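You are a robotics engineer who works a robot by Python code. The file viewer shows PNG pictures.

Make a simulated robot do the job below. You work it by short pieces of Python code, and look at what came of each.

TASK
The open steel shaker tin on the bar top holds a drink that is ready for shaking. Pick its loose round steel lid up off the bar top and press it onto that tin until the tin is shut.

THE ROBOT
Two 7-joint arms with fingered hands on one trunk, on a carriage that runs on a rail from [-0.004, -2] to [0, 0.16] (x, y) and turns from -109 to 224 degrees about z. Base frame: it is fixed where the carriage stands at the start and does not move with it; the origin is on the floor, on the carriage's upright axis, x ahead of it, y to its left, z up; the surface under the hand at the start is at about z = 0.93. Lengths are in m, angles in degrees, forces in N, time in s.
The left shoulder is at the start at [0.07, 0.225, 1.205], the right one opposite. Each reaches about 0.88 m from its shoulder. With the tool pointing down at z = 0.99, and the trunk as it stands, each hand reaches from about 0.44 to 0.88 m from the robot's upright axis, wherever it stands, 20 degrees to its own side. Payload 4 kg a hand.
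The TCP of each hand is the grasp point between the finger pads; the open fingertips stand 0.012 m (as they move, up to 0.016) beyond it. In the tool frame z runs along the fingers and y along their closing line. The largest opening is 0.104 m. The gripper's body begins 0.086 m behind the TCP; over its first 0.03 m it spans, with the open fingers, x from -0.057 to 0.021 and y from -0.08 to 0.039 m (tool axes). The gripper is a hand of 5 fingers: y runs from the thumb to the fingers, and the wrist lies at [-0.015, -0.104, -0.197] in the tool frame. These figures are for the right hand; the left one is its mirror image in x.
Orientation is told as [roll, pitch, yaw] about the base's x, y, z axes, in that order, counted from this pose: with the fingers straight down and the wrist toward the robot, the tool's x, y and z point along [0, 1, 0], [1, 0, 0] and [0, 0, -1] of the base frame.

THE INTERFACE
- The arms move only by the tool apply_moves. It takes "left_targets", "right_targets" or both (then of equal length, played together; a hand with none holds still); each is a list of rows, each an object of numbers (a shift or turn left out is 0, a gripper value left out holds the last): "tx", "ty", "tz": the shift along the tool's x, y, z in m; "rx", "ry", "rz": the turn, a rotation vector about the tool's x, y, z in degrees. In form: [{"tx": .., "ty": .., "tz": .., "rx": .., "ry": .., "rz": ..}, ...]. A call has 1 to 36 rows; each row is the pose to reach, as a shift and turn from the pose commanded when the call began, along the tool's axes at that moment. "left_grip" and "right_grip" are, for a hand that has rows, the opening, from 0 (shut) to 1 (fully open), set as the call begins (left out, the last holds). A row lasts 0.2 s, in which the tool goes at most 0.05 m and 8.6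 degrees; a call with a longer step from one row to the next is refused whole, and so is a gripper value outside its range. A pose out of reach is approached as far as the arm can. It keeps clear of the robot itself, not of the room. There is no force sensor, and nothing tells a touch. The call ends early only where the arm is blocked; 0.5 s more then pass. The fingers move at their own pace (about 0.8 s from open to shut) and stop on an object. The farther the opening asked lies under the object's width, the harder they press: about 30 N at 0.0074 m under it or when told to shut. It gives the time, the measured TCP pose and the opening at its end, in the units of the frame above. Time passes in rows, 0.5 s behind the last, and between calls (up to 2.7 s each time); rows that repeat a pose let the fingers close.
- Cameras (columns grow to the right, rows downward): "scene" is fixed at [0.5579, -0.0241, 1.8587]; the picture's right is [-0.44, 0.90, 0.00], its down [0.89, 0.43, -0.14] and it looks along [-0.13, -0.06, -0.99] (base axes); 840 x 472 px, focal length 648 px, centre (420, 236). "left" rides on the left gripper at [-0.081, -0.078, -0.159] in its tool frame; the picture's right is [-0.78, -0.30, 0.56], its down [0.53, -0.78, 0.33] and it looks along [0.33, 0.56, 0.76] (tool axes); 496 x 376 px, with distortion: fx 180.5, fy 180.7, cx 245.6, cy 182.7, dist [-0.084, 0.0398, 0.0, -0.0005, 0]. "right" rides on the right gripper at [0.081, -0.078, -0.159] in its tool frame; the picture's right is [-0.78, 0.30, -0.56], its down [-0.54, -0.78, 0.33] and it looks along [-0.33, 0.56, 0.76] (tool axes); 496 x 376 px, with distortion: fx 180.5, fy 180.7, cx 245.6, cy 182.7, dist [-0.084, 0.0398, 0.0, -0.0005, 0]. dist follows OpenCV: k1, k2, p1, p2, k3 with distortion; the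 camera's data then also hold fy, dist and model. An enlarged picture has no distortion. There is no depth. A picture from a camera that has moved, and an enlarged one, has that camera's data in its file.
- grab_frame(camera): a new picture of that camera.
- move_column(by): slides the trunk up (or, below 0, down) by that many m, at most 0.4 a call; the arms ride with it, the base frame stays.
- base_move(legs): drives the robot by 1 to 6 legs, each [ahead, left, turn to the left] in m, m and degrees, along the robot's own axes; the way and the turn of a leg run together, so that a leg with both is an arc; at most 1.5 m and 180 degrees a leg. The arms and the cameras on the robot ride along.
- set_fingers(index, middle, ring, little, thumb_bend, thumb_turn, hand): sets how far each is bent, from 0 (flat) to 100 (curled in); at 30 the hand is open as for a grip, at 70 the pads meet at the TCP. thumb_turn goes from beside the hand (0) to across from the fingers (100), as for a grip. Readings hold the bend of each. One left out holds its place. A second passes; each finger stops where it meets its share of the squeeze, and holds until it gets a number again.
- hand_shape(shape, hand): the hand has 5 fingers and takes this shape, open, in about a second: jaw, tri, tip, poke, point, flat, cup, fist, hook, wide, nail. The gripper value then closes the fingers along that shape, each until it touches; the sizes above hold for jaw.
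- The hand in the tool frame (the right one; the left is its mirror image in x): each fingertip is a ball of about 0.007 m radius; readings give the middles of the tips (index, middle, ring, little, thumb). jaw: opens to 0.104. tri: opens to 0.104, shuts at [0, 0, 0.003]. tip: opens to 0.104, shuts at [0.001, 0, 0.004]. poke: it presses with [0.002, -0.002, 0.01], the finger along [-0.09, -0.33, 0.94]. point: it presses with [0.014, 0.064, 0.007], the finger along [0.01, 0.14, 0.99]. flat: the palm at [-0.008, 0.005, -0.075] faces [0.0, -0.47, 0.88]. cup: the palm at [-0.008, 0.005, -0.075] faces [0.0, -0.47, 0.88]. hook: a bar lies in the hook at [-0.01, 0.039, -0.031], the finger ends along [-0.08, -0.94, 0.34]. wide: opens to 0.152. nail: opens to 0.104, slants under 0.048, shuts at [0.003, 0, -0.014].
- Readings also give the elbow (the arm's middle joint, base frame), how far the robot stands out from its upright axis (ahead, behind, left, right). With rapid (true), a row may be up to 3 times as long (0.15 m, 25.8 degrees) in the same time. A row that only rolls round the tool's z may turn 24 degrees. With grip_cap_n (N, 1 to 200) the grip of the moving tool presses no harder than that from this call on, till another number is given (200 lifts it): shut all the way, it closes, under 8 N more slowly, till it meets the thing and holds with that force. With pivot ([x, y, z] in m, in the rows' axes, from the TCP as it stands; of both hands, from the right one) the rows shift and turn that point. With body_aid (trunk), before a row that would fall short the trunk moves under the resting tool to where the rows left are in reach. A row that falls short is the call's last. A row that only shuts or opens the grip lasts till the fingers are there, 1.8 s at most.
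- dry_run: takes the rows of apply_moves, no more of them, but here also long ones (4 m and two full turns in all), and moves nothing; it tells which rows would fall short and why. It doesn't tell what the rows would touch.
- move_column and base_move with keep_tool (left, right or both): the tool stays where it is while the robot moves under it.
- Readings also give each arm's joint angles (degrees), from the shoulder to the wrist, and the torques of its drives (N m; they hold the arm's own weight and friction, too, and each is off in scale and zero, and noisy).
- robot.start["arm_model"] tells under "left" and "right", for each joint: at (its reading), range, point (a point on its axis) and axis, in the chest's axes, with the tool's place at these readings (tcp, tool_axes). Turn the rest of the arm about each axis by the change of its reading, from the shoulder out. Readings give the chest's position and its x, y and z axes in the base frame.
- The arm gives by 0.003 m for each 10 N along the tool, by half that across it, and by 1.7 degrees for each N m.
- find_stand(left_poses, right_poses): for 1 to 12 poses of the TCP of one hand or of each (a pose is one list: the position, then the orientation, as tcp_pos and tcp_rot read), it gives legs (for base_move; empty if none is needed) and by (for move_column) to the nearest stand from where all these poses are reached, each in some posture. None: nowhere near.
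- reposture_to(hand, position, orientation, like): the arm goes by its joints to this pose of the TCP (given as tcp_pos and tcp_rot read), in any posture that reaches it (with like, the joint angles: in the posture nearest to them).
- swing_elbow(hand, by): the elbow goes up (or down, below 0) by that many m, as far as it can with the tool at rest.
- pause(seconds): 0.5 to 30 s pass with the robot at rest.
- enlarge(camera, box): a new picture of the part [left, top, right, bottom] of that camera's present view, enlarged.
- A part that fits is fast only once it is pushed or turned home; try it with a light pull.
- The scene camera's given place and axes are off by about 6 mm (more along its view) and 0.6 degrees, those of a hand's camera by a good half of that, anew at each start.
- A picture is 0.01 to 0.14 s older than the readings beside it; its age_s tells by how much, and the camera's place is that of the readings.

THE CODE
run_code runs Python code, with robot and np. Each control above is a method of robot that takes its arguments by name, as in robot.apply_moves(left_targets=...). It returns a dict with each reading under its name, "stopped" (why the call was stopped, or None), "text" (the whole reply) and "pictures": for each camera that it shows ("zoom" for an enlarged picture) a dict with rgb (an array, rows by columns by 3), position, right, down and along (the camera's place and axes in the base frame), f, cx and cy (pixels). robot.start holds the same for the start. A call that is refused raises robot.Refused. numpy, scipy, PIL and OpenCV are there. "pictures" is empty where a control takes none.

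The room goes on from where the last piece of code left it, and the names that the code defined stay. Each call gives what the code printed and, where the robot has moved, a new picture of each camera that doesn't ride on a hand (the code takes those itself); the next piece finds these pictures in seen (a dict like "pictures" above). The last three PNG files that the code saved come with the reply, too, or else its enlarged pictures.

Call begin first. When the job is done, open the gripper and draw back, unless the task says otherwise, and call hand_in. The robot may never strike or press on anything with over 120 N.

Request:
begin()

```text
The code runs in /workdir/runs/start0.
time_s: 0.0
left_tcp_pos: [0.532, 0.1925, 1.1925]
left_tcp_rot: [0.1, -0.1, 0.0]
left_width: 0.1033
left_shape: jaw
left_bend: [30.0, 30.0, 30.0, 30.0, 30.0, 97.0]
left_fingertips: [[-0.0067, 0.0578, 0.0033], [0.0114, 0.0588, 0.0035], [0.0286, 0.0604, -0.0003], [0.043, 0.0564, -0.0198], [-0.0003, -0.0587, 0.0023]]
left_joint angles: [79.6, 38.2, -40.4, 112.0, 60.0, -114.8, 50.9]
left_joint torques: [13.13, 0.53, 5.53, -0.53, -0.62, 0.46, 0.26]
left_elbow: [0.3402, 0.424, 1.1701]
right_tcp_pos: [0.5389, -0.2707, 1.2171]
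right_tcp_rot: [0.1, 0.0, 0.0]
right_width: 0.1038
right_shape: jaw
right_bend: [30.0, 30.0, 30.0, 30.0, 30.0, 97.0]
right_fingertips: [[0.0064, 0.0584, 0.0026], [-0.0112, 0.0589, 0.0036], [-0.0279, 0.0592, -0.0003], [-0.0433, 0.0566, -0.0187], [-0.0006, -0.0587, 0.002]]
right_joint angles: [83.1, 49.9, -40.8, 107.4, -112.8, 108.8, -138.3]
right_joint torques: [14.4, 0.55, 6.03, 0.18, -0.61, -0.59, 0.11]
right_elbow: [0.2989, -0.4796, 1.1903]
trunk travel left (down, up): [-0.7, 0.24]
robot x, y, heading: [-0.0008, -0.0019, 0.3]
stands out: [0.613, 0.228, 0.504, 2.22]
chest position: [-0.0004, 0.001, 1.2052]
chest axes: [[1.0, 0.0, 0.0], [0.0, 1.0, 0.0], [0.0, 0.0, 1.0]]
at 0 s; pictures: scene
```

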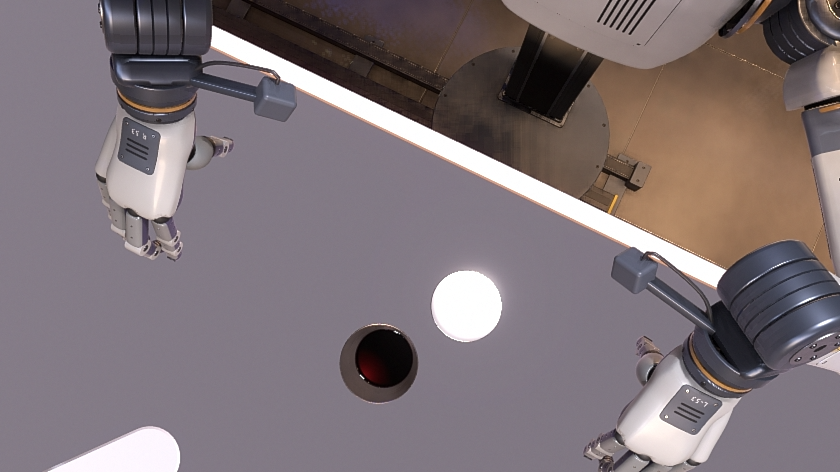

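```python
from PIL import Image
import json
print({k:(v if k not in('pictures',) else list(v.keys())) for k,v in robot.start.items() if k!='text'})
z=robot.enlarge(camera='scene',box=[320,250,530,420])
Image.fromarray(z['pictures']['zoom']['rgb']).save('z.png')
print({k:v for k,v in z['pictures']['zoom'].items() if k!='rgb'})
for c in ['left','right']:
    r=robot.grab_frame(camera=c)
    p=r['pictures'][c]
    print({k:v for k,v in p.items() if k!='rgb'})
    Image.fromarray(p['rgb']).resize((992,752),Image.LANCZOS).save(c+'.png')
```

```text
{'stopped': None, 'time_s': 0.0, 'left_tcp_pos': [0.532, 0.1925, 1.1925], 'left_tcp_rot': [0.1, -0.1, 0.0], 'left_width': 0.1033, 'left_shape': 'jaw', 'left_bend': [30.0, 30.0, 30.0, 30.0, 30.0, 97.0], 'left_fingertips': [[-0.0067, 0.0578, 0.0033], [0.0114, 0.0588, 0.0035], [0.0286, 0.0604, -0.0003], [0.043, 0.0564, -0.0198], [-0.0003, -0.0587, 0.0023]], 'left_joint angles': [79.6, 38.2, -40.4, 112.0, 60.0, -114.8, 50.9], 'left_joint torques': [13.13, 0.53, 5.53, -0.53, -0.62, 0.46, 0.26], 'left_elbow': [0.3402, 0.424, 1.1701], 'right_tcp_pos': [0.5389, -0.2707, 1.2171], 'right_tcp_rot': [0.1, 0.0, 0.0], 'right_width': 0.1038, 'right_shape': 'jaw', 'right_bend': [30.0, 30.0, 30.0, 30.0, 30.0, 97.0], 'right_fingertips': [[0.0064, 0.0584, 0.0026], [-0.0112, 0.0589, 0.0036], [-0.0279, 0.0592, -0.0003], [-0.0433, 0.0566, -0.0187], [-0.0006, -0.0587, 0.002]], 'right_joint angles': [83.1, 49.9, -40.8, 107.4, -112.8, 108.8, -138.3], 'right_joint torques': [14.4, 0.55, 6.03, 0.18, -0.61, -0.59, 0.11], 'right_elbow': [0.2989, -0.4796, 1.1903], 'trunk travel left (down, up)': [-0.7, 0.24], 'robot x, y, heading': [-0.0008, -0.0019, 0.3], 'stands out': [0.613, 0.228, 0.504, 2.22], 'chest position': [-0.0004, 0.001, 1.2052], 'chest axes': [[1.0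, 0.0, 0.0], [0.0, 1.0, 0.0], [0.0, 0.0, 1.0]], 'pictures': ['scene', 'right', 'left'], 'arm_model': {'left': {'at': [79.58, 38.23, -40.45, 112.0, 59.98, -114.85, 50.92], 'range': [[-66.0, 170.0], [-23.0, 147.0], [-147.0, 147.0], [2.0, 144.0], [-164.0, 164.0], [-115.0, 115.0], [-172.0, 172.0]], 'point': [[0.07, 0.155, 0.0], [0.07, 0.225, 0.0], [0.1488, 0.2881, -0.0145], [0.3433, 0.4252, -0.0348], [0.3825, 0.3607, 0.0373], [0.427, 0.2074, 0.1852], [0.4601, 0.2075, 0.1413]], 'axis': [[0.0, -1.0, 0.0], [0.1808, 0.0, 0.9835], [-0.7726, -0.6188, 0.1421], [0.3458, -0.5978, -0.7232], [-0.2042, 0.7043, -0.6799], [-0.6199, -0.6306, -0.467], [-0.6017, -0.0001, 0.7987]], 'slides': [False, False, False, False, False, False, False], 'tcp': [0.5314, 0.1925, -0.012], 'tool_axes': [[-0.0003, 1.0, -0.0001], [1.0, 0.0003, -0.0002], [-0.0002, -0.0001, -1.0]]}, 'right': {'at': [83.06, 49.91, -40.78, 107.41, -112.78, 108.85, -138.25], 'range': [[-66.0, 170.0], [-23.0, 147.0], [-147.0, 147.0], [2.0, 144.0], [-164.0, 164.0], [-115.0, 115.0], [-172.0, 172.0]], 'point': [[0.07, -0.155, 0.0], [0.07, -0.225, 0.0], [0.1352, -0.303, -0.0079], [0.2991, -0.4767, -0.0126], [0.3526, -0.4243, 0.0599], [0.433, -0.2871, 0.2086], [0.466, -0.2871, 0.1646]], 'axis': [[0.0, -1.0, 0.0], [-0.1209, 0.0, -0.9927], [0.6392, -0.7651, -0.0778], [-0.4962, -0.4876, 0.7183], [0.3694, 0.6302, 0.6829], [-0.5324, 0.7458, -0.4003], [0.6015, 0.0005, -0.7989]], 'slides': [False, False, False, False, False, False, False], 'tcp': [0.5373, -0.272, 0.0113], 'tool_axes': [[-0.0006, 1.0, 0.0002], [1.0, 0.0006, -0.0004], [-0.0004, 0.0002, -1.0]]}}}
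{'position': array([ 0.5579, -0.0241,  1.8587]), 'right': array([-0.4383,  0.8988,  0.    ]), 'down': array([ 0.8901,  0.4341, -0.1392]), 'along': array([-0.1251, -0.061 , -0.9903]), 'f': 1800.3, 'cx': 406.1, 'cy': -38.9, 'age_s': 0.045}
{'position': array([0.4534, 0.1105, 1.3513]), 'right': array([-0.2963, -0.7759, -0.557 ]), 'down': array([-0.7775,  0.5347, -0.331 ]), 'along': array([ 0.5546,  0.335 , -0.7616]), 'f': 180.5, 'cx': 245.6, 'cy': 182.7, 'fy': 180.7, 'dist': array([-0.084 ,  0.0398,  0.    , -0.0005,  0.    ]), 'model': 'radial', 'age_s': 0.047}
{'position': array([ 0.4588, -0.1901,  1.3738]), 'right': array([ 0.2973, -0.7757,  0.5568]), 'down': array([-0.7757, -0.5362, -0.3328]), 'along': array([ 0.5567, -0.3329, -0.7611]), 'f': 180.5, 'cx': 245.6, 'cy': 182.7, 'fy': 180.7, 'dist': array([-0.084 ,  0.0398,  0.    , -0.0005,  0.    ]), 'model': 'radial', 'age_s': 0.021}
at 0 s; pictures: z.png, left.png, right.png
```

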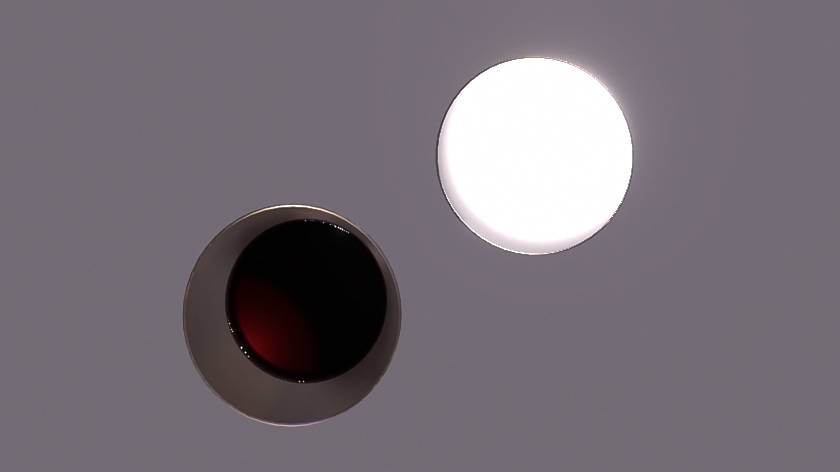

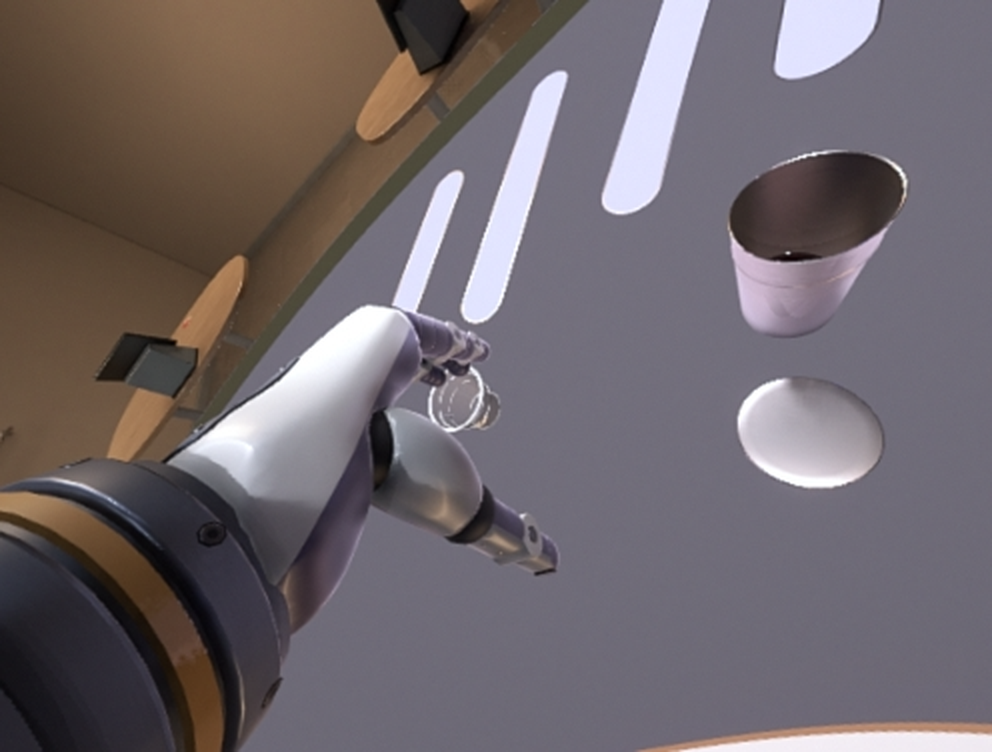

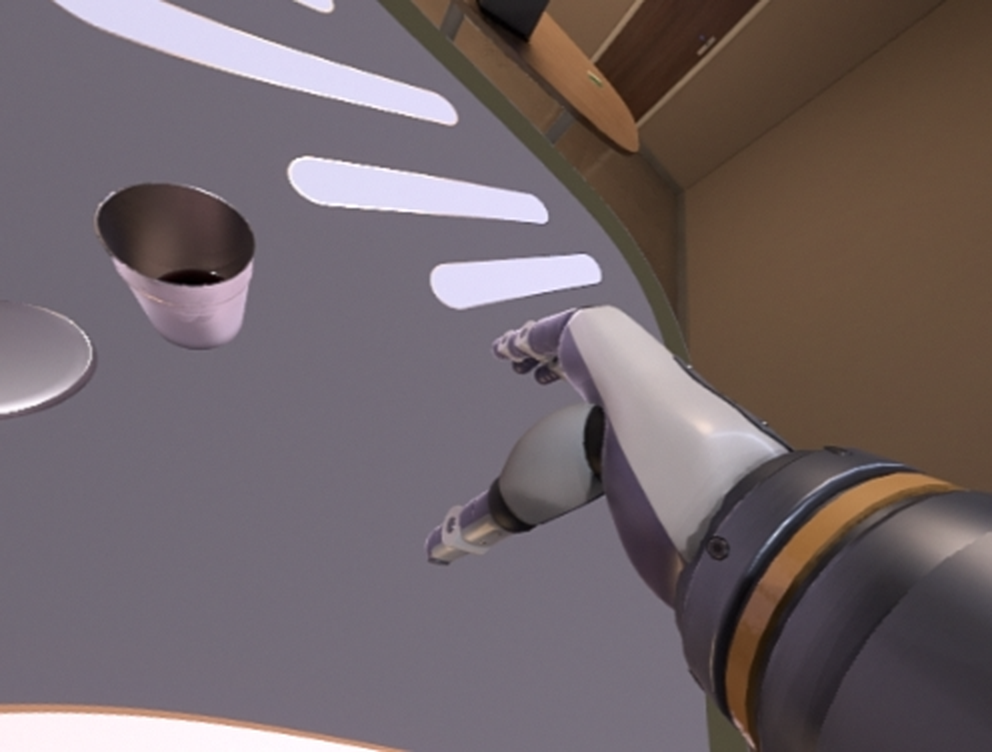

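```python
def save(p,name,scale=1):
    im=Image.fromarray(p['rgb'])
    if scale!=1: im=im.resize((int(im.width*scale),int(im.height*scale)),Image.LANCZOS)
    im.save(name)
def info(p): return {k:(np.round(v,4).tolist() if isinstance(v,np.ndarray) else v) for k,v in p.items() if k!='rgb'}
P={}
P['s0']=z['pictures']['zoom']
a=robot.enlarge(camera='left',box=[350,170,460,260])['pictures']['zoom'];P['l_lid']=a;save(a,'a.png');print(info(a),a['rgb'].shape)
a=robot.enlarge(camera='left',box=[345,65,470,180])['pictures']['zoom'];P['l_tin']=a;save(a,'b.png');print(info(a),a['rgb'].shape)
a=robot.enlarge(camera='right',box=[0,80,150,220])['pictures']['zoom'];P['r_both']=a;save(a,'c.png');print(info(a),a['rgb'].shape)
```

```text
{'position': [0.4534, 0.1105, 1.3513], 'right': [-0.2963, -0.7759, -0.557], 'down': [-0.7775, 0.5347, -0.331], 'along': [0.5546, 0.335, -0.7616], 'f': 719.8, 'cx': -409.6, 'cy': 52.8, 'age_s': 0.047} (375, 496, 3)
{'position': [0.4534, 0.1105, 1.3513], 'right': [-0.2963, -0.7759, -0.557], 'down': [-0.7775, 0.5347, -0.331], 'along': [0.5546, 0.335, -0.7616], 'f': 564.8, 'cx': -273.9, 'cy': 383.7, 'age_s': 0.047} (375, 496, 3)
{'position': [0.4588, -0.1901, 1.3738], 'right': [0.2973, -0.7757, 0.5568], 'down': [-0.7757, -0.5362, -0.3328], 'along': [0.5567, -0.3329, -0.7611], 'f': 464.4, 'cx': 693.2, 'cy': 274.9, 'age_s': 0.021} (375, 496, 3)
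at 0 s; pictures: a.png, b.png, c.png
```

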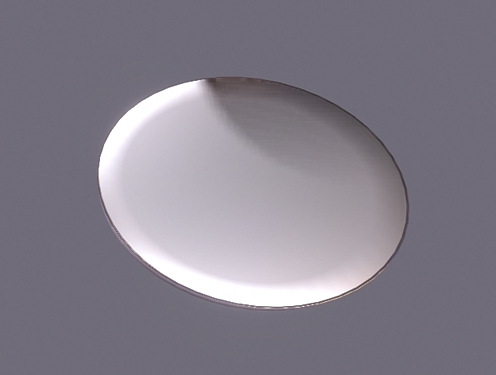

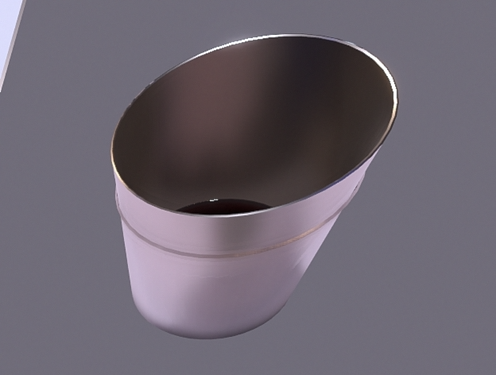

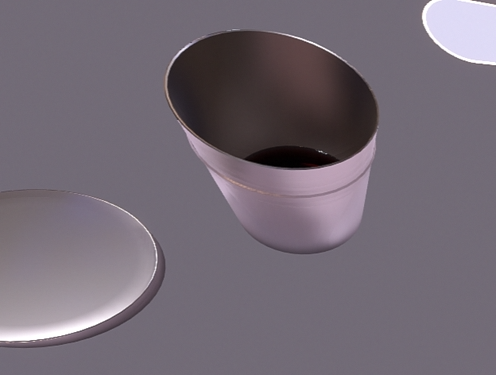

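```python
import cv2
from scipy.optimize import least_squares
def ray(p,u,v):
    if 'dist' in p and p.get('dist') is not None:
        K=np.array([[p['f'],0,p['cx']],[0,p['fy'],p['cy']],[0,0,1]])
        x,y=cv2.undistortPoints(np.array([[[u,v]]],float),K,np.array(p['dist']))[0,0]
    else:
        x=(u-p['cx'])/p['f'];y=(v-p['cy'])/p['f']
    d=p['along']+x*p['right']+y*p['down']
    return d/np.linalg.norm(d)
def proj(p,X):
    X=np.atleast_2d(X)-p['position']
    x=X@p['right']/(X@p['along']);y=X@p['down']/(X@p['along'])
    if 'dist' in p and p.get('dist') is not None:
        k1,k2,p1,p2,k3=p['dist'];r2=x*x+y*y;s=1+k1*r2+k2*r2**2+k3*r2**3
        x,y=x*s+2*p1*x*y+p2*(r2+2*x*x),y*s+p1*(r2+2*y*y)+2*p2*x*y
        return np.c_[p['f']*x+p['cx'],p['fy']*y+p['cy']]
    return np.c_[p['f']*x+p['cx'],p['f']*y+p['cy']]
def onz(p,u,v,z):
    d=ray(p,u,v);return p['position']+d*(z-p['position'][2])/d[2]
def fitcirc(obs,x0):
    def res(x):
        r=[]
        for p,pts in obs:
            for u,v in pts:
                q=onz(p,u,v,x[2]); r.append(np.hypot(q[0]-x[0],q[1]-x[1])-x[3])
        return np.array(r)
    s=least_squares(res,x0);return s.x,np.round(s.fun*1000,1)
tin_s=[(183,315),(292,205),(401,315),(292,426),(214,238),(370,238),(370,393),(214,393)]
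tin_l=[(111,152),(290,35),(397,97),(215,215),(150,204),(300,202),(365,165),(200,48),(140,91),(360,49)]
tin_r=[(165,82),(243,30),(379,118),(290,169),(350,160),(210,145),(330,54),(190,43)]
print(fitcirc([(P['s0'],tin_s),(P['l_tin'],tin_l),(P['r_both'],tin_r)],[.55,-.05,1.05,.045]))
lid_s=[(437,155),(535,57),(633,155),(535,254),(466,86),(604,86),(604,225),(466,225)]
lid_l=[(99,175),(225,77),(408,212),(285,307),(150,265),(370,277),(350,117),(140,102)]
lid_r=[(30,190),(158,257),(10,342),(100,322),(110,207)]
print(fitcirc([(P['s0'],lid_s),(P['l_lid'],lid_l),(P['r_both'],lid_r)],[.5,0.0,.94,.045]))
for zz in [.93,.94,.95,.96]:
    for p,pts in [(P['s0'],lid_s),(P['l_lid'],lid_l),(P['r_both'],lid_r)]:
        Q=np.array([onz(p,u,v,zz)[:2] for u,v in pts])
        s=least_squares(lambda x:np.hypot(Q[:,0]-x[0],Q[:,1]-x[1])-x[2],[.5,0,.05])
        print(zz,np.round(s.x,4),np.round(s.fun.std(),4))
```

```text
(array([ 0.6161226 , -0.04455851,  1.07243358,  0.0466176 ]), array([ 5.2,  1. , -4.9, -0.5,  4.6, -3. , -3.6,  3.2,  0.2, -2.8, -0.1,
        1.3,  1.7,  2.6,  2.3,  1. , -0.8, -1.9,  1.7,  2.2, -3.3, -3.1,
       -2.8, -1.2, -2. ,  2.9]))
(array([0.5009562 , 0.0259627 , 0.94095885, 0.04909707]), array([ 5.2,  1.3, -4. ,  0.3,  3.9, -2.1, -3.3,  3.6,  0.5, -3.7,  0.3,
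        3.8,  3.3,  1.9, -3.7, -2.3,  3. , -0.5, -3.3, -4.3, -0. ]))
0.93 [0.5018 0.0221 0.0502] 0.0002
0.93 [0.4993 0.0265 0.0503] 0.0003
0.93 [0.5037 0.0342 0.0497] 0.0008
0.94 [0.5024 0.0216 0.0497] 0.0002
0.94 [0.4982 0.0285 0.0491] 0.0003
0.94 [0.5027 0.0292 0.0486] 0.0008
0.95 [0.503  0.0211 0.0491] 0.0002
0.95 [0.4971 0.0305 0.0479] 0.0003
0.95 [0.5017 0.0241 0.0474] 0.0008
0.96 [0.5036 0.0206 0.0486] 0.0002
0.96 [0.496  0.0325 0.0467] 0.0003
0.96 [0.5007 0.0191 0.0463] 0.0008
at 0 s; pictures: none, as the robot has not moved
```

```python
from scipy.spatial.transform import Rotation as Rot, Slerp
R0=np.array([[0,1,0],[1,0,0],[0,0,-1]],float).T
def RM(rpy): return Rot.from_euler('xyz',rpy,degrees=True).as_matrix()@R0
def RPY(R): return Rot.from_matrix(R@R0.T).as_euler('xyz',degrees=True)
last=dict(robot.start)
cmd={h:(np.array(last[h+'_tcp_pos']),RM(last[h+'_tcp_rot'])) for h in ['left','right']}
def rows_to(h,pos,R,step=0.03,astep=6,n=None):
    p0,Ra=cmd[h]
    d=Ra.T@(np.array(pos)-p0); rv=Rot.from_matrix(Ra.T@R).as_rotvec(degrees=True)
    if n is None: n=max(1,int(np.ceil(max(np.linalg.norm(d)/step,np.linalg.norm(rv)/astep))))
    return [dict(zip(['tx','ty','tz','rx','ry','rz'],[float(x) for x in np.r_[d,rv]*(i+1)/n])) for i in range(n)]
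def show(r,h):
    print('t',r['time_s'],h,r[h+'_tcp_pos'],r[h+'_tcp_rot'],'w',r[h+'_width'],'stopped',r['stopped'],'q',r[h+'_joint angles'])
def move(h,pos,rpy=None,step=0.03,astep=6,grip=None,hold=0,quiet=False,**kw):
    global last
    R=cmd[h][1] if rpy is None else (RM(rpy) if np.ndim(rpy)==1 else rpy)
    rows=rows_to(h,pos,R,step,astep); rows+= [rows[-1]]*hold
    a={h+'_targets':rows}
    if grip is not None: a[h+'_grip']=grip
    r=robot.apply_moves(**a,**kw); last=r
    if r['stopped']: 
        print('STOPPED',r['text'][:600]); cmd[h]=(np.array(r[h+'_tcp_pos']),RM(r[h+'_tcp_rot']))
    else: cmd[h]=(np.array(pos,float),R)
    if not quiet: show(r,h)
    return r
def dry(h,pos,rpy,**k):
    r=robot.dry_run(**{h+'_targets':rows_to(h,pos,RM(rpy),**k)}); print(r['text'])
pl=robot.start['pictures']['left']
print('glass',onz(pl,243,205,.93),onz(pl,229,200,1.03))
print('bar edges',onz(pl,400,366,.93),onz(pl,200,90,.93))
a=robot.enlarge(camera='left',box=[190,160,280,240])['pictures']['zoom'];save(a,'a.png')
dry('right',[0.50,-0.17,1.0],[0,0,30])
dry('right',[0.50,0.027,1.10],[0,0,58])
dry('right',[0.50,0.027,0.945],[0,0,58])
dry('right',[0.616,-0.045,1.1],[0,0,58])
```

```text
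glass [0.69881709 0.32911499 0.93      ] [0.67307753 0.30868629 1.03      ]
bar edges [0.31840711 0.16618709 0.93      ] [1.44101772 0.35236964 0.93      ]
every row is in reach
right fingertips at the last pose, as now bent (base frame): [[0.546, -0.137, 0.996], [0.555, -0.152, 0.995], [0.563, -0.166, 0.999], [0.569, -0.18, 1.018], [0.447, -0.201, 0.997]]
every row is in reach
right fingertips at the last pose, as now bent (base frame): [[0.524, 0.078, 1.096], [0.539, 0.07, 1.095], [0.553, 0.061, 1.099], [0.565, 0.051, 1.118], [0.467, -0.025, 1.097]]
every row is in reach
right fingertips at the last pose, as now bent (base frame): [[0.524, 0.078, 0.941], [0.539, 0.069, 0.94], [0.553, 0.06, 0.944], [0.565, 0.051, 0.963], [0.467, -0.025, 0.942]]
right hand would fall short: row 9, 10 (row 9: joint 7 at its end (1 is at the shoulder); short by 0.018 m and 4.0 degrees; another posture of the arm reaches the last pose; with body_aid the robot looks for a place from which the rows are in reach)
right fingertips at the last pose, as now bent (base frame): [[0.64, 0.006, 1.096], [0.655, -0.002, 1.095], [0.669, -0.011, 1.099], [0.681, -0.021, 1.118], [0.583, -0.097, 1.097]]
at 0 s; pictures: scene, a.png
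```

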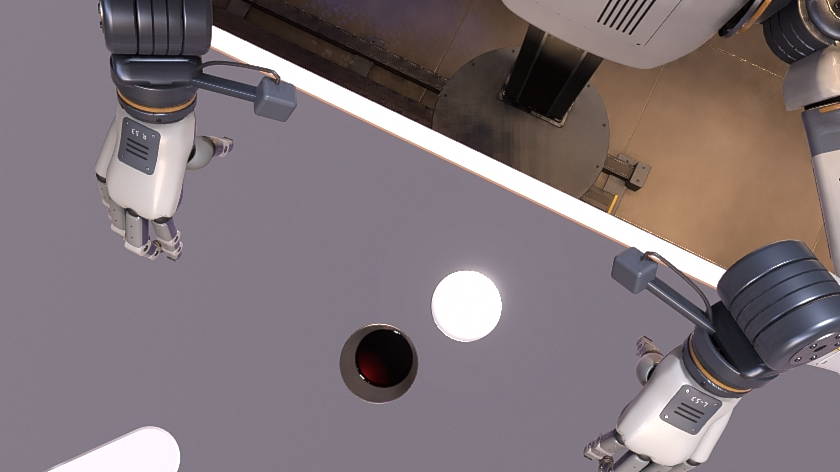

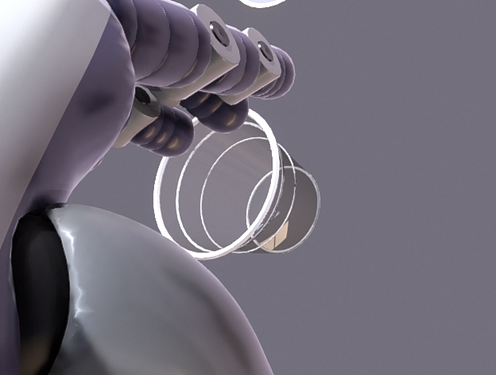

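```python
V=[]
def snap(c,name=None,scale=2):
    p=robot.grab_frame(camera=c)['pictures'][c]
    if name: save(p,name,scale)
    return p
def zoom_at(c,X,half,name=None,p=None,scale=2):
    if p is None: p=snap(c)
    u,v=proj(p,np.array(X))[0]
    H,W=p['rgb'].shape[:2]
    hx=half*W/H
    box=[int(max(0,u-hx)),int(max(0,v-half)),int(min(W,u+hx)),int(min(H,v+half))]
    a=robot.enlarge(camera=c,box=box)['pictures']['zoom']
    if name: save(a,name,scale)
    return a
r=move('right',[0.53,-0.24,1.02],[0,0,30])
print(r['right_elbow'])
p=snap('right','a.png')
LID=np.array([0.50,0.027,0.94]);TIN=np.array([0.616,-0.045,1.072])
P['r1']=p
P['r1_lid']=zoom_at('right',LID,45,'b.png',p)
P['r1_tin']=zoom_at('right',TIN-[0,0,.05],70,'c.png',p)
```

```text
t 1.9 right [0.5282, -0.2418, 1.0184] [-0.1, -0.1, 30.0] w 0.1038 stopped None q [54.7, 61.2, -45.8, 116.0, -110.3, 72.3, -163.3]
[0.2209, -0.5137, 1.1213]
at 2 s; pictures: scene, a.png, b.png, c.png
```

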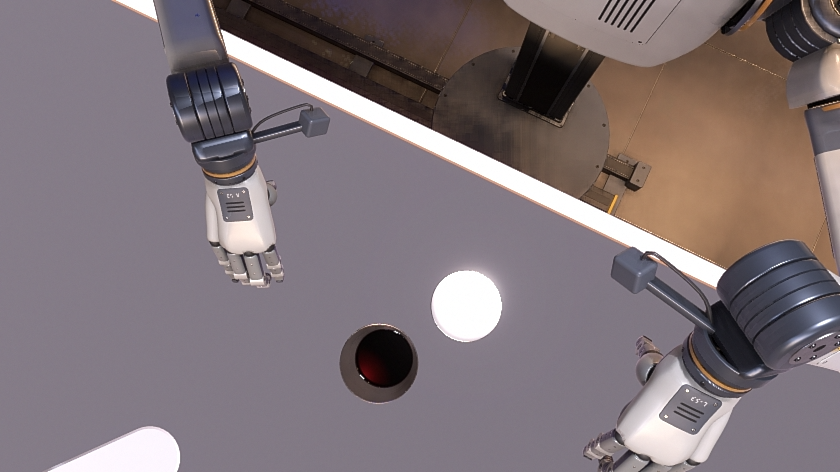

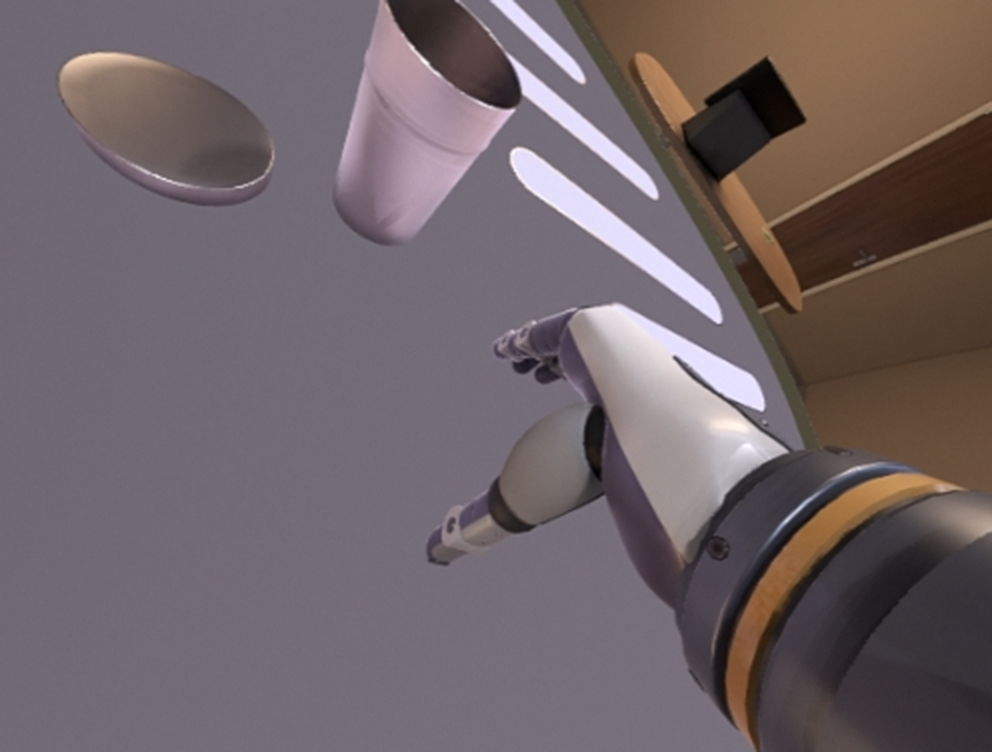

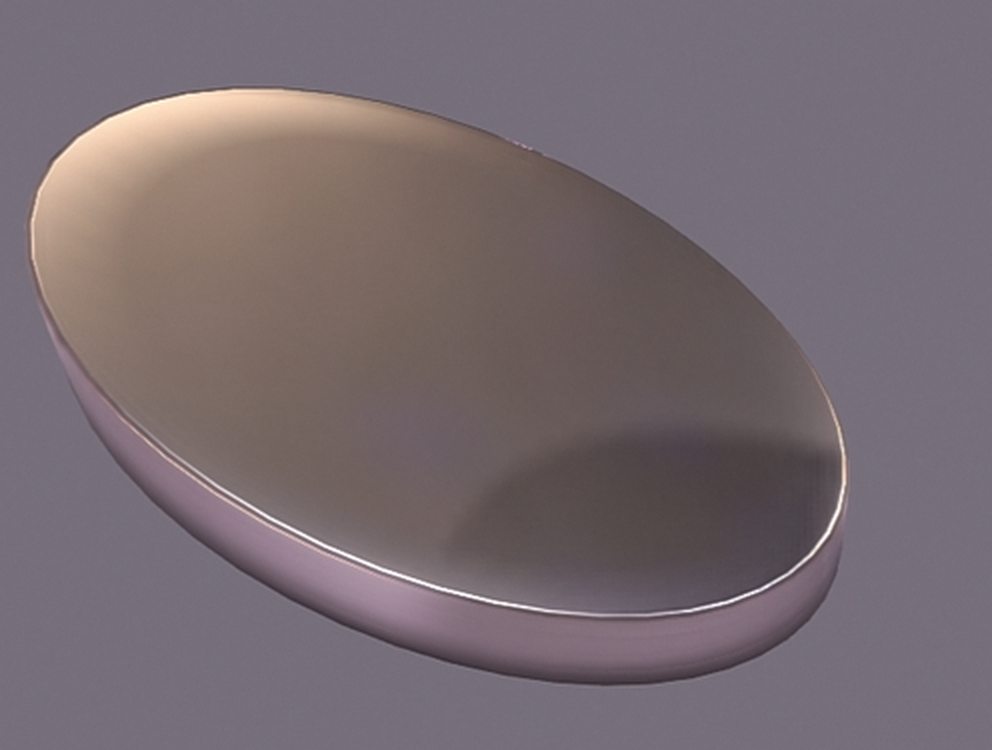

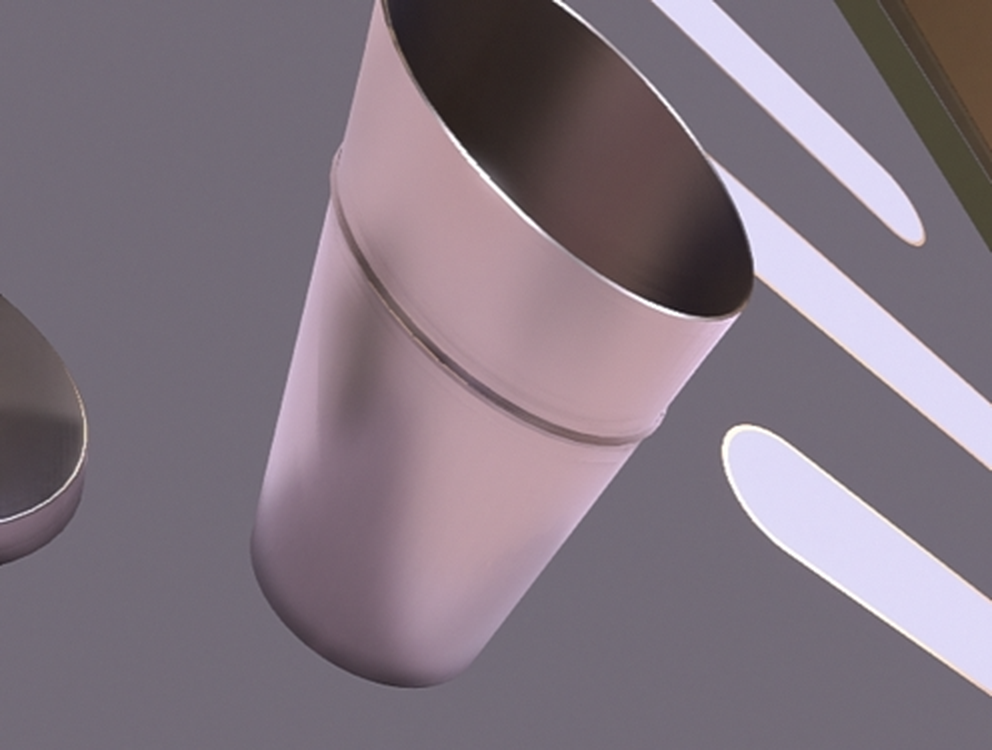

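```python
def zoom_pts(c,pts,name=None,p=None,m=6,scale=2):
    if p is None: p=snap(c)
    uv=proj(p,pts);H,W=p['rgb'].shape[:2]
    box=[int(max(0,uv[:,0].min()-m)),int(max(0,uv[:,1].min()-m)),int(min(W,uv[:,0].max()+m)),int(min(H,uv[:,1].max()+m))]
    a=robot.enlarge(camera=c,box=box)['pictures']['zoom']
    if name: save(a,name,scale)
    return a
def circ(c,r,z,n=72):
    t=np.linspace(0,2*np.pi,n,endpoint=False);return np.c_[c[0]+r*np.cos(t),c[1]+r*np.sin(t),np.full(n,z)]
lidpts=np.r_[circ(LID,.056,.925),circ(LID,.056,.95)]
tinpts=np.r_[circ(TIN,.04,.925),circ(TIN,.054,1.08)]
V=[]
def both(c,tag):
    p=snap(c)
    V.append(dict(cam=c,tag=tag,full=p,lid=zoom_pts(c,lidpts,None,p),tin=zoom_pts(c,tinpts,None,p),
      tcp=(np.array(last[c+'_tcp_pos']),RM(last[c+'_tcp_rot'])) if c!='scene' else None))
def sheet(ims,name,cols=2):
    ims=[cv2.resize(i,(496,int(496*i.shape[0]/i.shape[1]))) for i in ims]
    h=max(i.shape[0] for i in ims);rows=(len(ims)+cols-1)//cols
    S=np.zeros((rows*h,cols*496,3),np.uint8)
    for k,i in enumerate(ims): S[(k//cols)*h:(k//cols)*h+i.shape[0],(k%cols)*496:(k%cols+1)*496]=i
    Image.fromarray(S).save(name)
both('scene','s');both('left','l0')
move('right',[0.56,-0.20,1.08],[0,0,30]);both('right','r1')
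move('right',[0.55,-0.14,1.16],[0,0,25]);both('right','r2')
move('right',[0.58,-0.22,1.14],[0,0,10]);both('right','r3')
move('left',[0.53,0.19,1.08],[0,0,-25]);both('left','l1')
sheet([v[k]['rgb'] for v in V for k in ['full','lid','tin']],'a.png',3)
```

```text
t 2.9 right [0.5576, -0.2014, 1.0791] [0.0, 0.0, 30.0] w 0.1038 stopped None q [66.1, 50.7, -46.8, 110.0, -110.0, 82.7, -160.6]
t 4.3 right [0.5479, -0.1408, 1.1585] [0.0, -0.1, 25.1] w 0.1038 stopped None q [78.9, 39.8, -48.7, 109.1, -111.0, 95.2, -146.6]
t 5.3 right [0.5768, -0.2228, 1.1393] [0.1, 0.0, 10.0] w 0.1038 stopped None q [76.1, 47.8, -48.8, 106.6, -116.0, 93.6, -142.9]
t 6.9 left [0.5298, 0.1905, 1.0817] [0.1, -0.1, -25.0] w 0.1034 stopped None q [63.3, 50.7, -44.4, 117.6, 65.7, -86.9, 29.5]
at 7 s; pictures: scene
```

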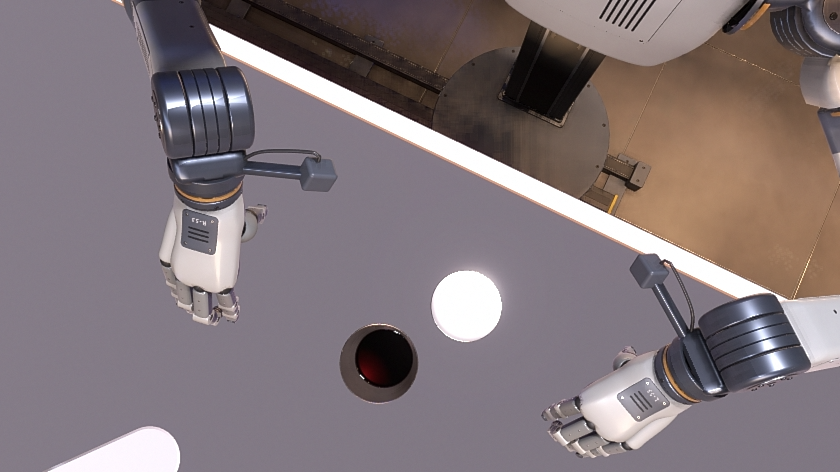

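View /workdir/runs/start0/a.png

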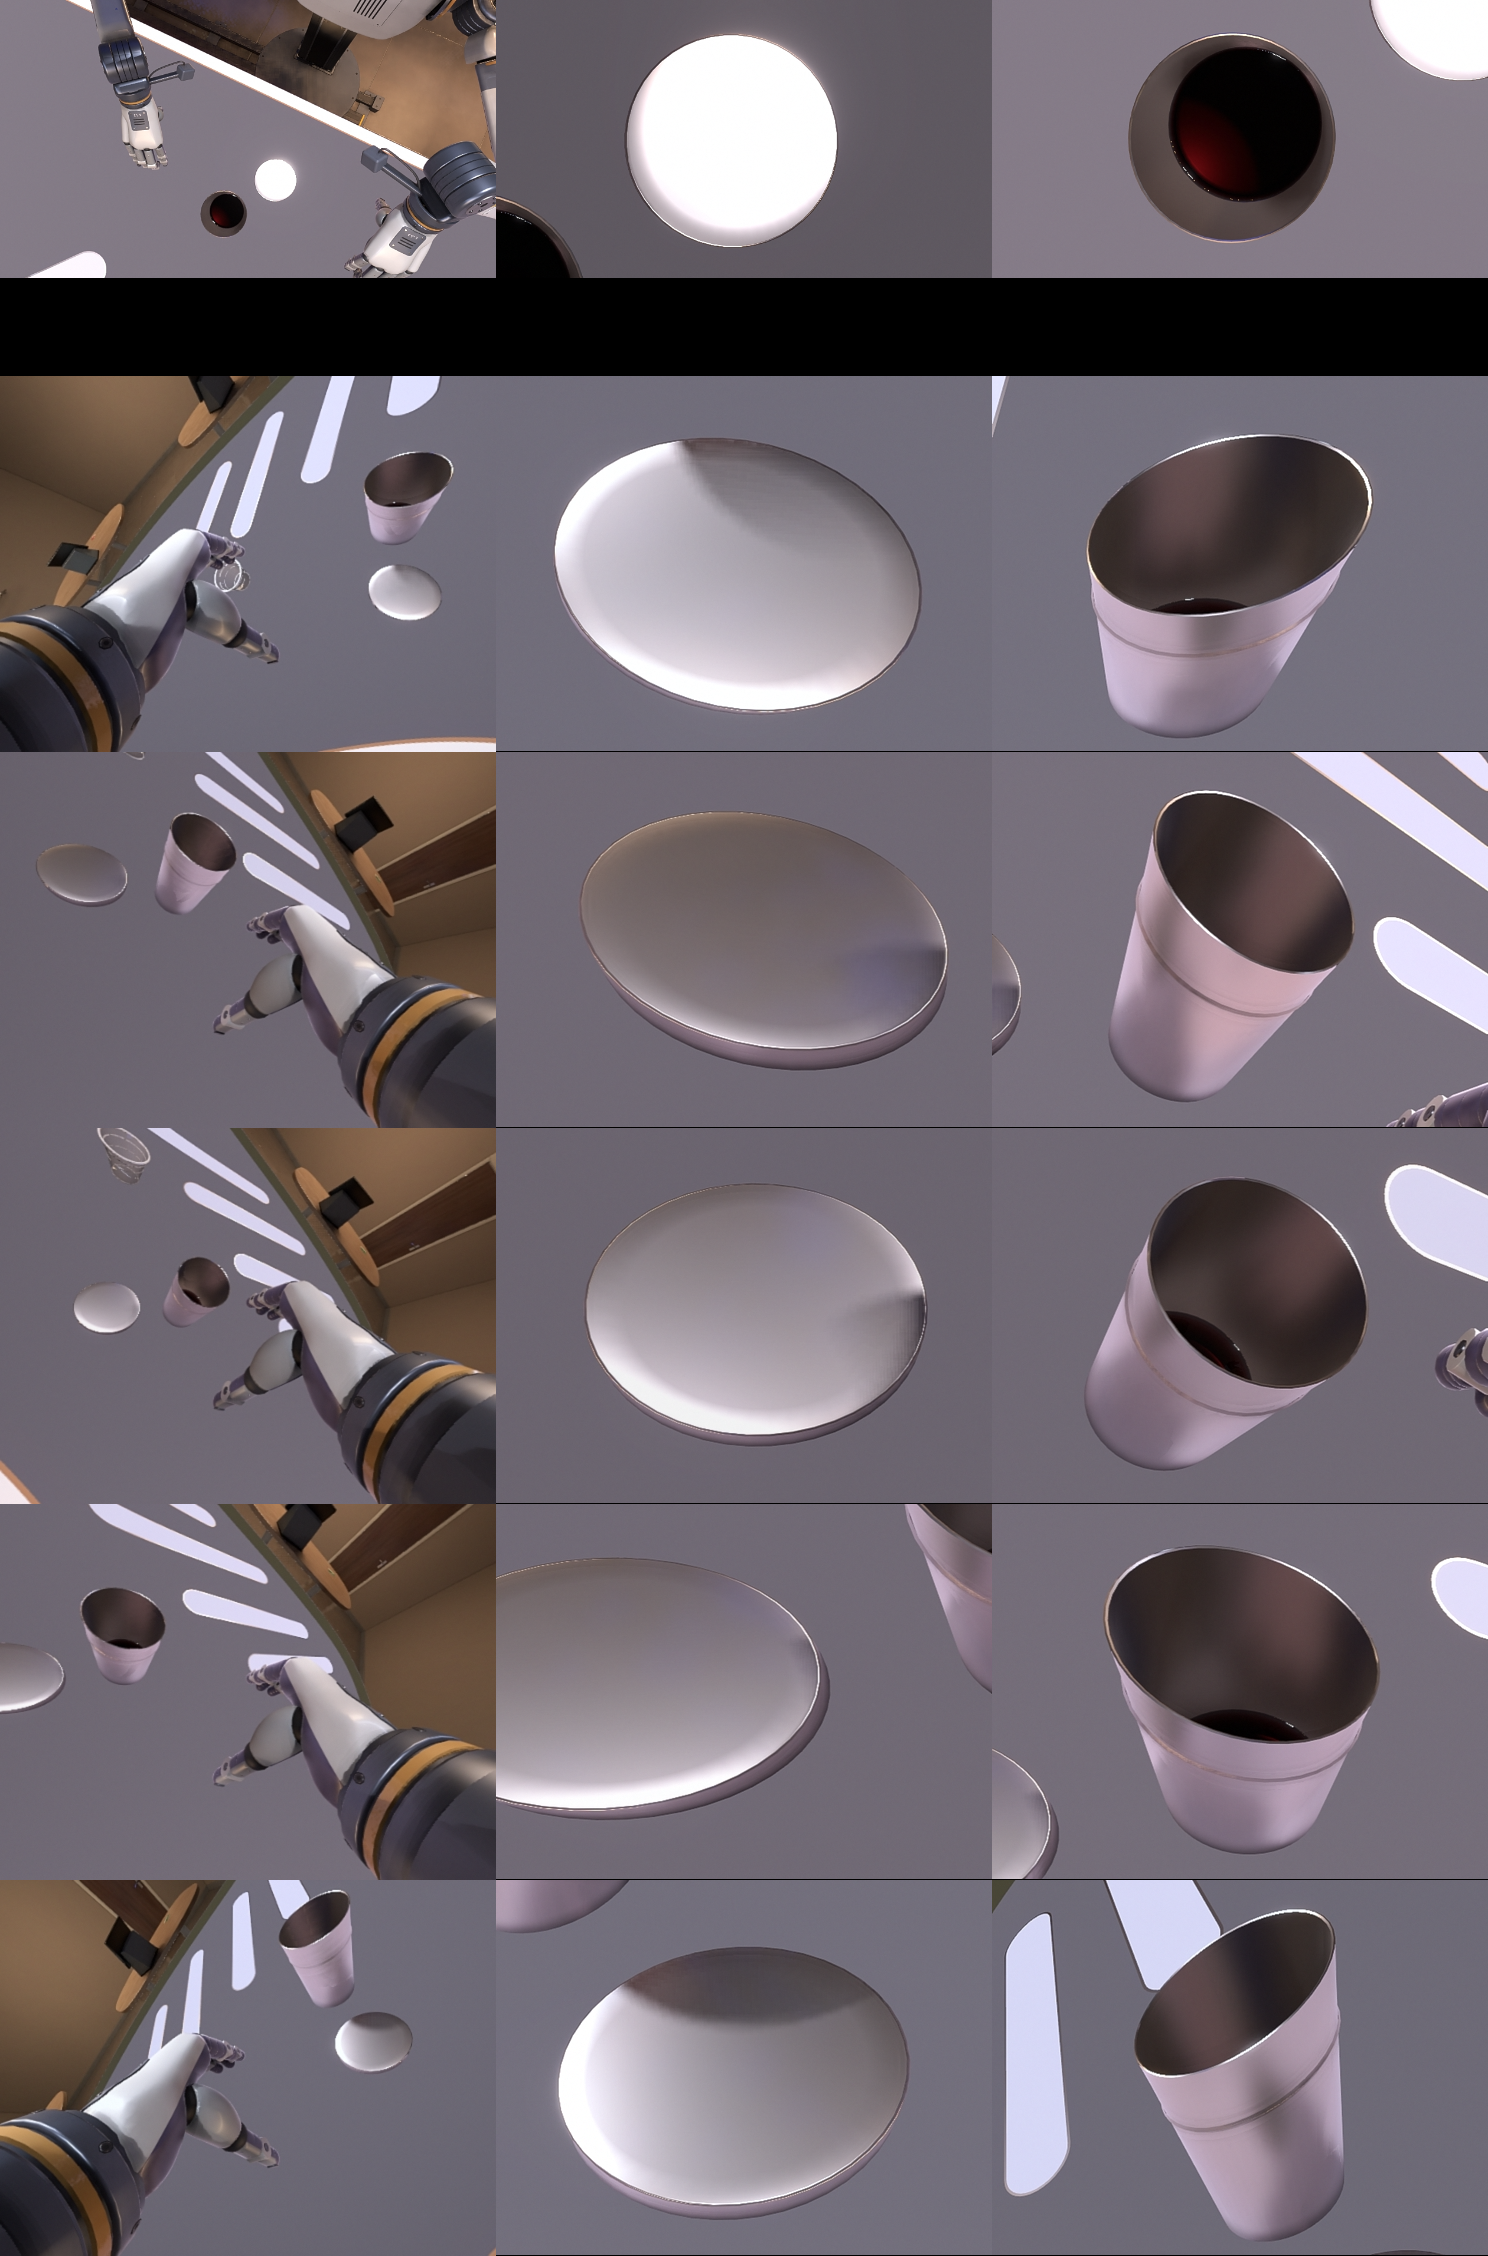

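```python
from scipy.ndimage import map_coordinates, gaussian_filter
from scipy.spatial import ConvexHull
V.append(dict(cam='right',tag='r0',full=P['r1'],lid=P['r1_lid'],tin=P['r1_tin'],tcp=None))
def corr(p,e,d=None):
    # e: 3 shift (m) + 3 rot (rad) in camera axes; d: per view shift in base
    C=np.c_[p['right'],p['down'],p['along']]
    U,_,Vt=np.linalg.svd(C);C=U@Vt
    q=dict(p);q['position']=p['position']+C@e[:3]+(0 if d is None else d[:3])
    C2=C@Rot.from_rotvec(e[3:]).as_matrix()
    if d is not None and len(d)==6: C2=Rot.from_rotvec(d[3:]).as_matrix()@C2
    q['right'],q['down'],q['along']=C2.T;return q
def shape_pts(k,g):
    lx,ly,lz,lr,tx,ty,tz,tr,tb,z0=g
    if k=='lid': return np.r_[circ((lx,ly),lr,lz,180),circ((lx,ly),lr,z0,180)]
    return np.r_[circ((tx,ty),tr,tz,180),circ((tx,ty),tb,z0,180)]
def edges(p,pts3,rng=25,thr=9,N=90):
    im=gaussian_filter(p['rgb'].astype(float),(0.6,0.6,0));H,W=im.shape[:2]
    uv=proj(p,pts3);hl=uv[ConvexHull(uv).vertices];hl=np.r_[hl,hl[:1]]
    s=np.r_[0,np.cumsum(np.linalg.norm(np.diff(hl,axis=0),axis=1))]
    t=np.linspace(0,s[-1],N,endpoint=False)
    f=lambda t:np.c_[np.interp(t%s[-1],s,hl[:,0]),np.interp(t%s[-1],s,hl[:,1])]
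    Q=f(t);T=f(t+2)-f(t-2);T/=np.linalg.norm(T,axis=1)[:,None];Nn=np.c_[T[:,1],-T[:,0]]
    out=[]
    for q,n in zip(Q,Nn):
        if n@(q-uv.mean(0))<0:n=-n
        ss=np.arange(rng,-rng,-0.25);L=q+ss[:,None]*n
        if L.min()<1 or L[:,0].max()>W-2 or L[:,1].max()>H-2: continue
        c=np.stack([map_coordinates(im[:,:,i],[L[:,1],L[:,0]],order=1) for i in range(3)],1)
        bg=c[:8].mean(0)
        dv=np.linalg.norm(c-bg,axis=1);i=np.argmax(dv>thr*1.7)
        if i<10: continue
        pk=dv[i:i+8].max();j=i-4+np.argmax(dv[i-4:i+8]>pk/2)
        out.append(np.r_[L[j]+0.5,n])
    return np.array(out)
g=np.array([.5,.027,.943,.049,.616,-.045,1.072,.0466,.031,.93])
E={c:np.zeros(6) for c in['scene','left','right']};D=[np.zeros(6) for v in V]
def unpack(x):
    return x[:10],{c:x[10+6*i:16+6*i] for i,c in enumerate(['scene','left','right'])},x[28:].reshape(-1,6)
def ba(rng):
    global g,E,D,obs
    obs=[(i,k,edges(corr(v[k],E[v['cam']],D[i]),shape_pts(k,g),rng)) for i,v in enumerate(V) for k in['lid','tin']]
    def res(x):
        g,E,D=unpack(x);r=[]
        sp={k:shape_pts(k,g) for k in['lid','tin']}
        for i,k,o in obs:
            if len(o)==0: continue
            uv=proj(corr(V[i][k],E[V[i]['cam']],D[i]),sp[k])
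            e=(o[:,:2]*o[:,2:]).sum(1)-(o[:,2:]@uv.T).max(1)
            r.append(np.sign(e)*np.sqrt(np.log1p(e**2))*0.6)
        for c in E:
            s=1 if c=='scene' else .6
            r.append(E[c]/(np.r_[[.005]*3,[np.radians(.5)]*3]*s))
        r.append((D/np.r_[[.0005]*3,[np.radians(.06)]*3]).ravel())
        return np.concatenate(r)
    x0=np.r_[g,E['scene'],E['left'],E['right'],np.ravel(D)]
    s=least_squares(res,x0,x_scale=1e-3,max_nfev=40)
    g,E,D=unpack(s.x)
    cov=np.linalg.inv(s.jac.T@s.jac)
    print(np.round(g,4),'sd',np.round(np.sqrt(np.diag(cov))[:10]*1000,1),'cost',s.cost,len(s.fun))
    for c in E: print(c,np.round(E[c][:3]*1000,1),np.round(np.degrees(E[c][3:]),2))
ba(32);ba(12);ba(6)
print(np.round(np.array(D)[:,:3]*1000,1))
ims=[]
for i,k,o in obs:
    im=V[i][k]['rgb'].copy()
    for u,v in proj(corr(V[i][k],E[V[i]['cam']],D[i]),shape_pts(k,g))[::3]: cv2.circle(im,(int(u),int(v)),1,(0,255,0),-1)
    for q in o: cv2.circle(im,(int(q[0]),int(q[1])),1,(255,0,0),-1)
    ims.append(im)
sheet(ims[2:6],'a.png');sheet(ims[10:14],'b.png')
```

```text
[ 0.5003  0.0277  0.9433  0.0493  0.6129 -0.0431  1.0785  0.0457  0.0364
  0.9274] sd [1.3 1.3 2.4 0.2 1.4 1.3 2.2 0.2 0.2 2.4] cost 232.74579289729527 1249
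scene [ 3.3 -1.4 13.3] [-0.23  0.28  0.18]
left [ 0.5 -2.7 -0.4] [ 0.34 -0.02  0.37]
right [ 2.6  1.4 -3.7] [ 0.12 -0.08 -0.33]
[ 0.5002  0.0275  0.9428  0.0494  0.6134 -0.043   1.0775  0.0459  0.0381
  0.9278] sd [1.3 1.2 2.4 0.2 1.3 1.2 2.2 0.2 0.2 2.4] cost 111.69115815206587 1274
scene [ 2.1  1.4 12.8] [-0.04  0.32 -0.02]
left [ 0.6 -3.5  0.2] [0.11 0.04 0.29]
right [ 2.3  0.2 -3.6] [-0.16 -0.1  -0.32]
[ 0.5001  0.0274  0.9427  0.0494  0.6135 -0.043   1.0772  0.0459  0.0386
  0.9278] sd [1.3 1.2 2.4 0.2 1.3 1.2 2.2 0.2 0.2 2.4] cost 81.60334960755613 1269
scene [ 1.4  2.2 13.2] [ 0.01  0.35 -0.12]
left [ 0.7 -3.8  0.3] [0.01 0.06 0.26]
right [ 2.2 -0.1 -3.8] [-0.24 -0.1  -0.34]
[[-0.   0.  -0.1]
 [ 0.2  0.2  0.2]
 [-0.5 -0.2 -0.5]
 [ 0.5  0.5  0.3]
 [-0.1  0.   0.2]
 [-0.2 -0.2 -0.2]
 [ 0.2 -0.4  0.2]]
at 7 s; pictures: a.png, b.png
```

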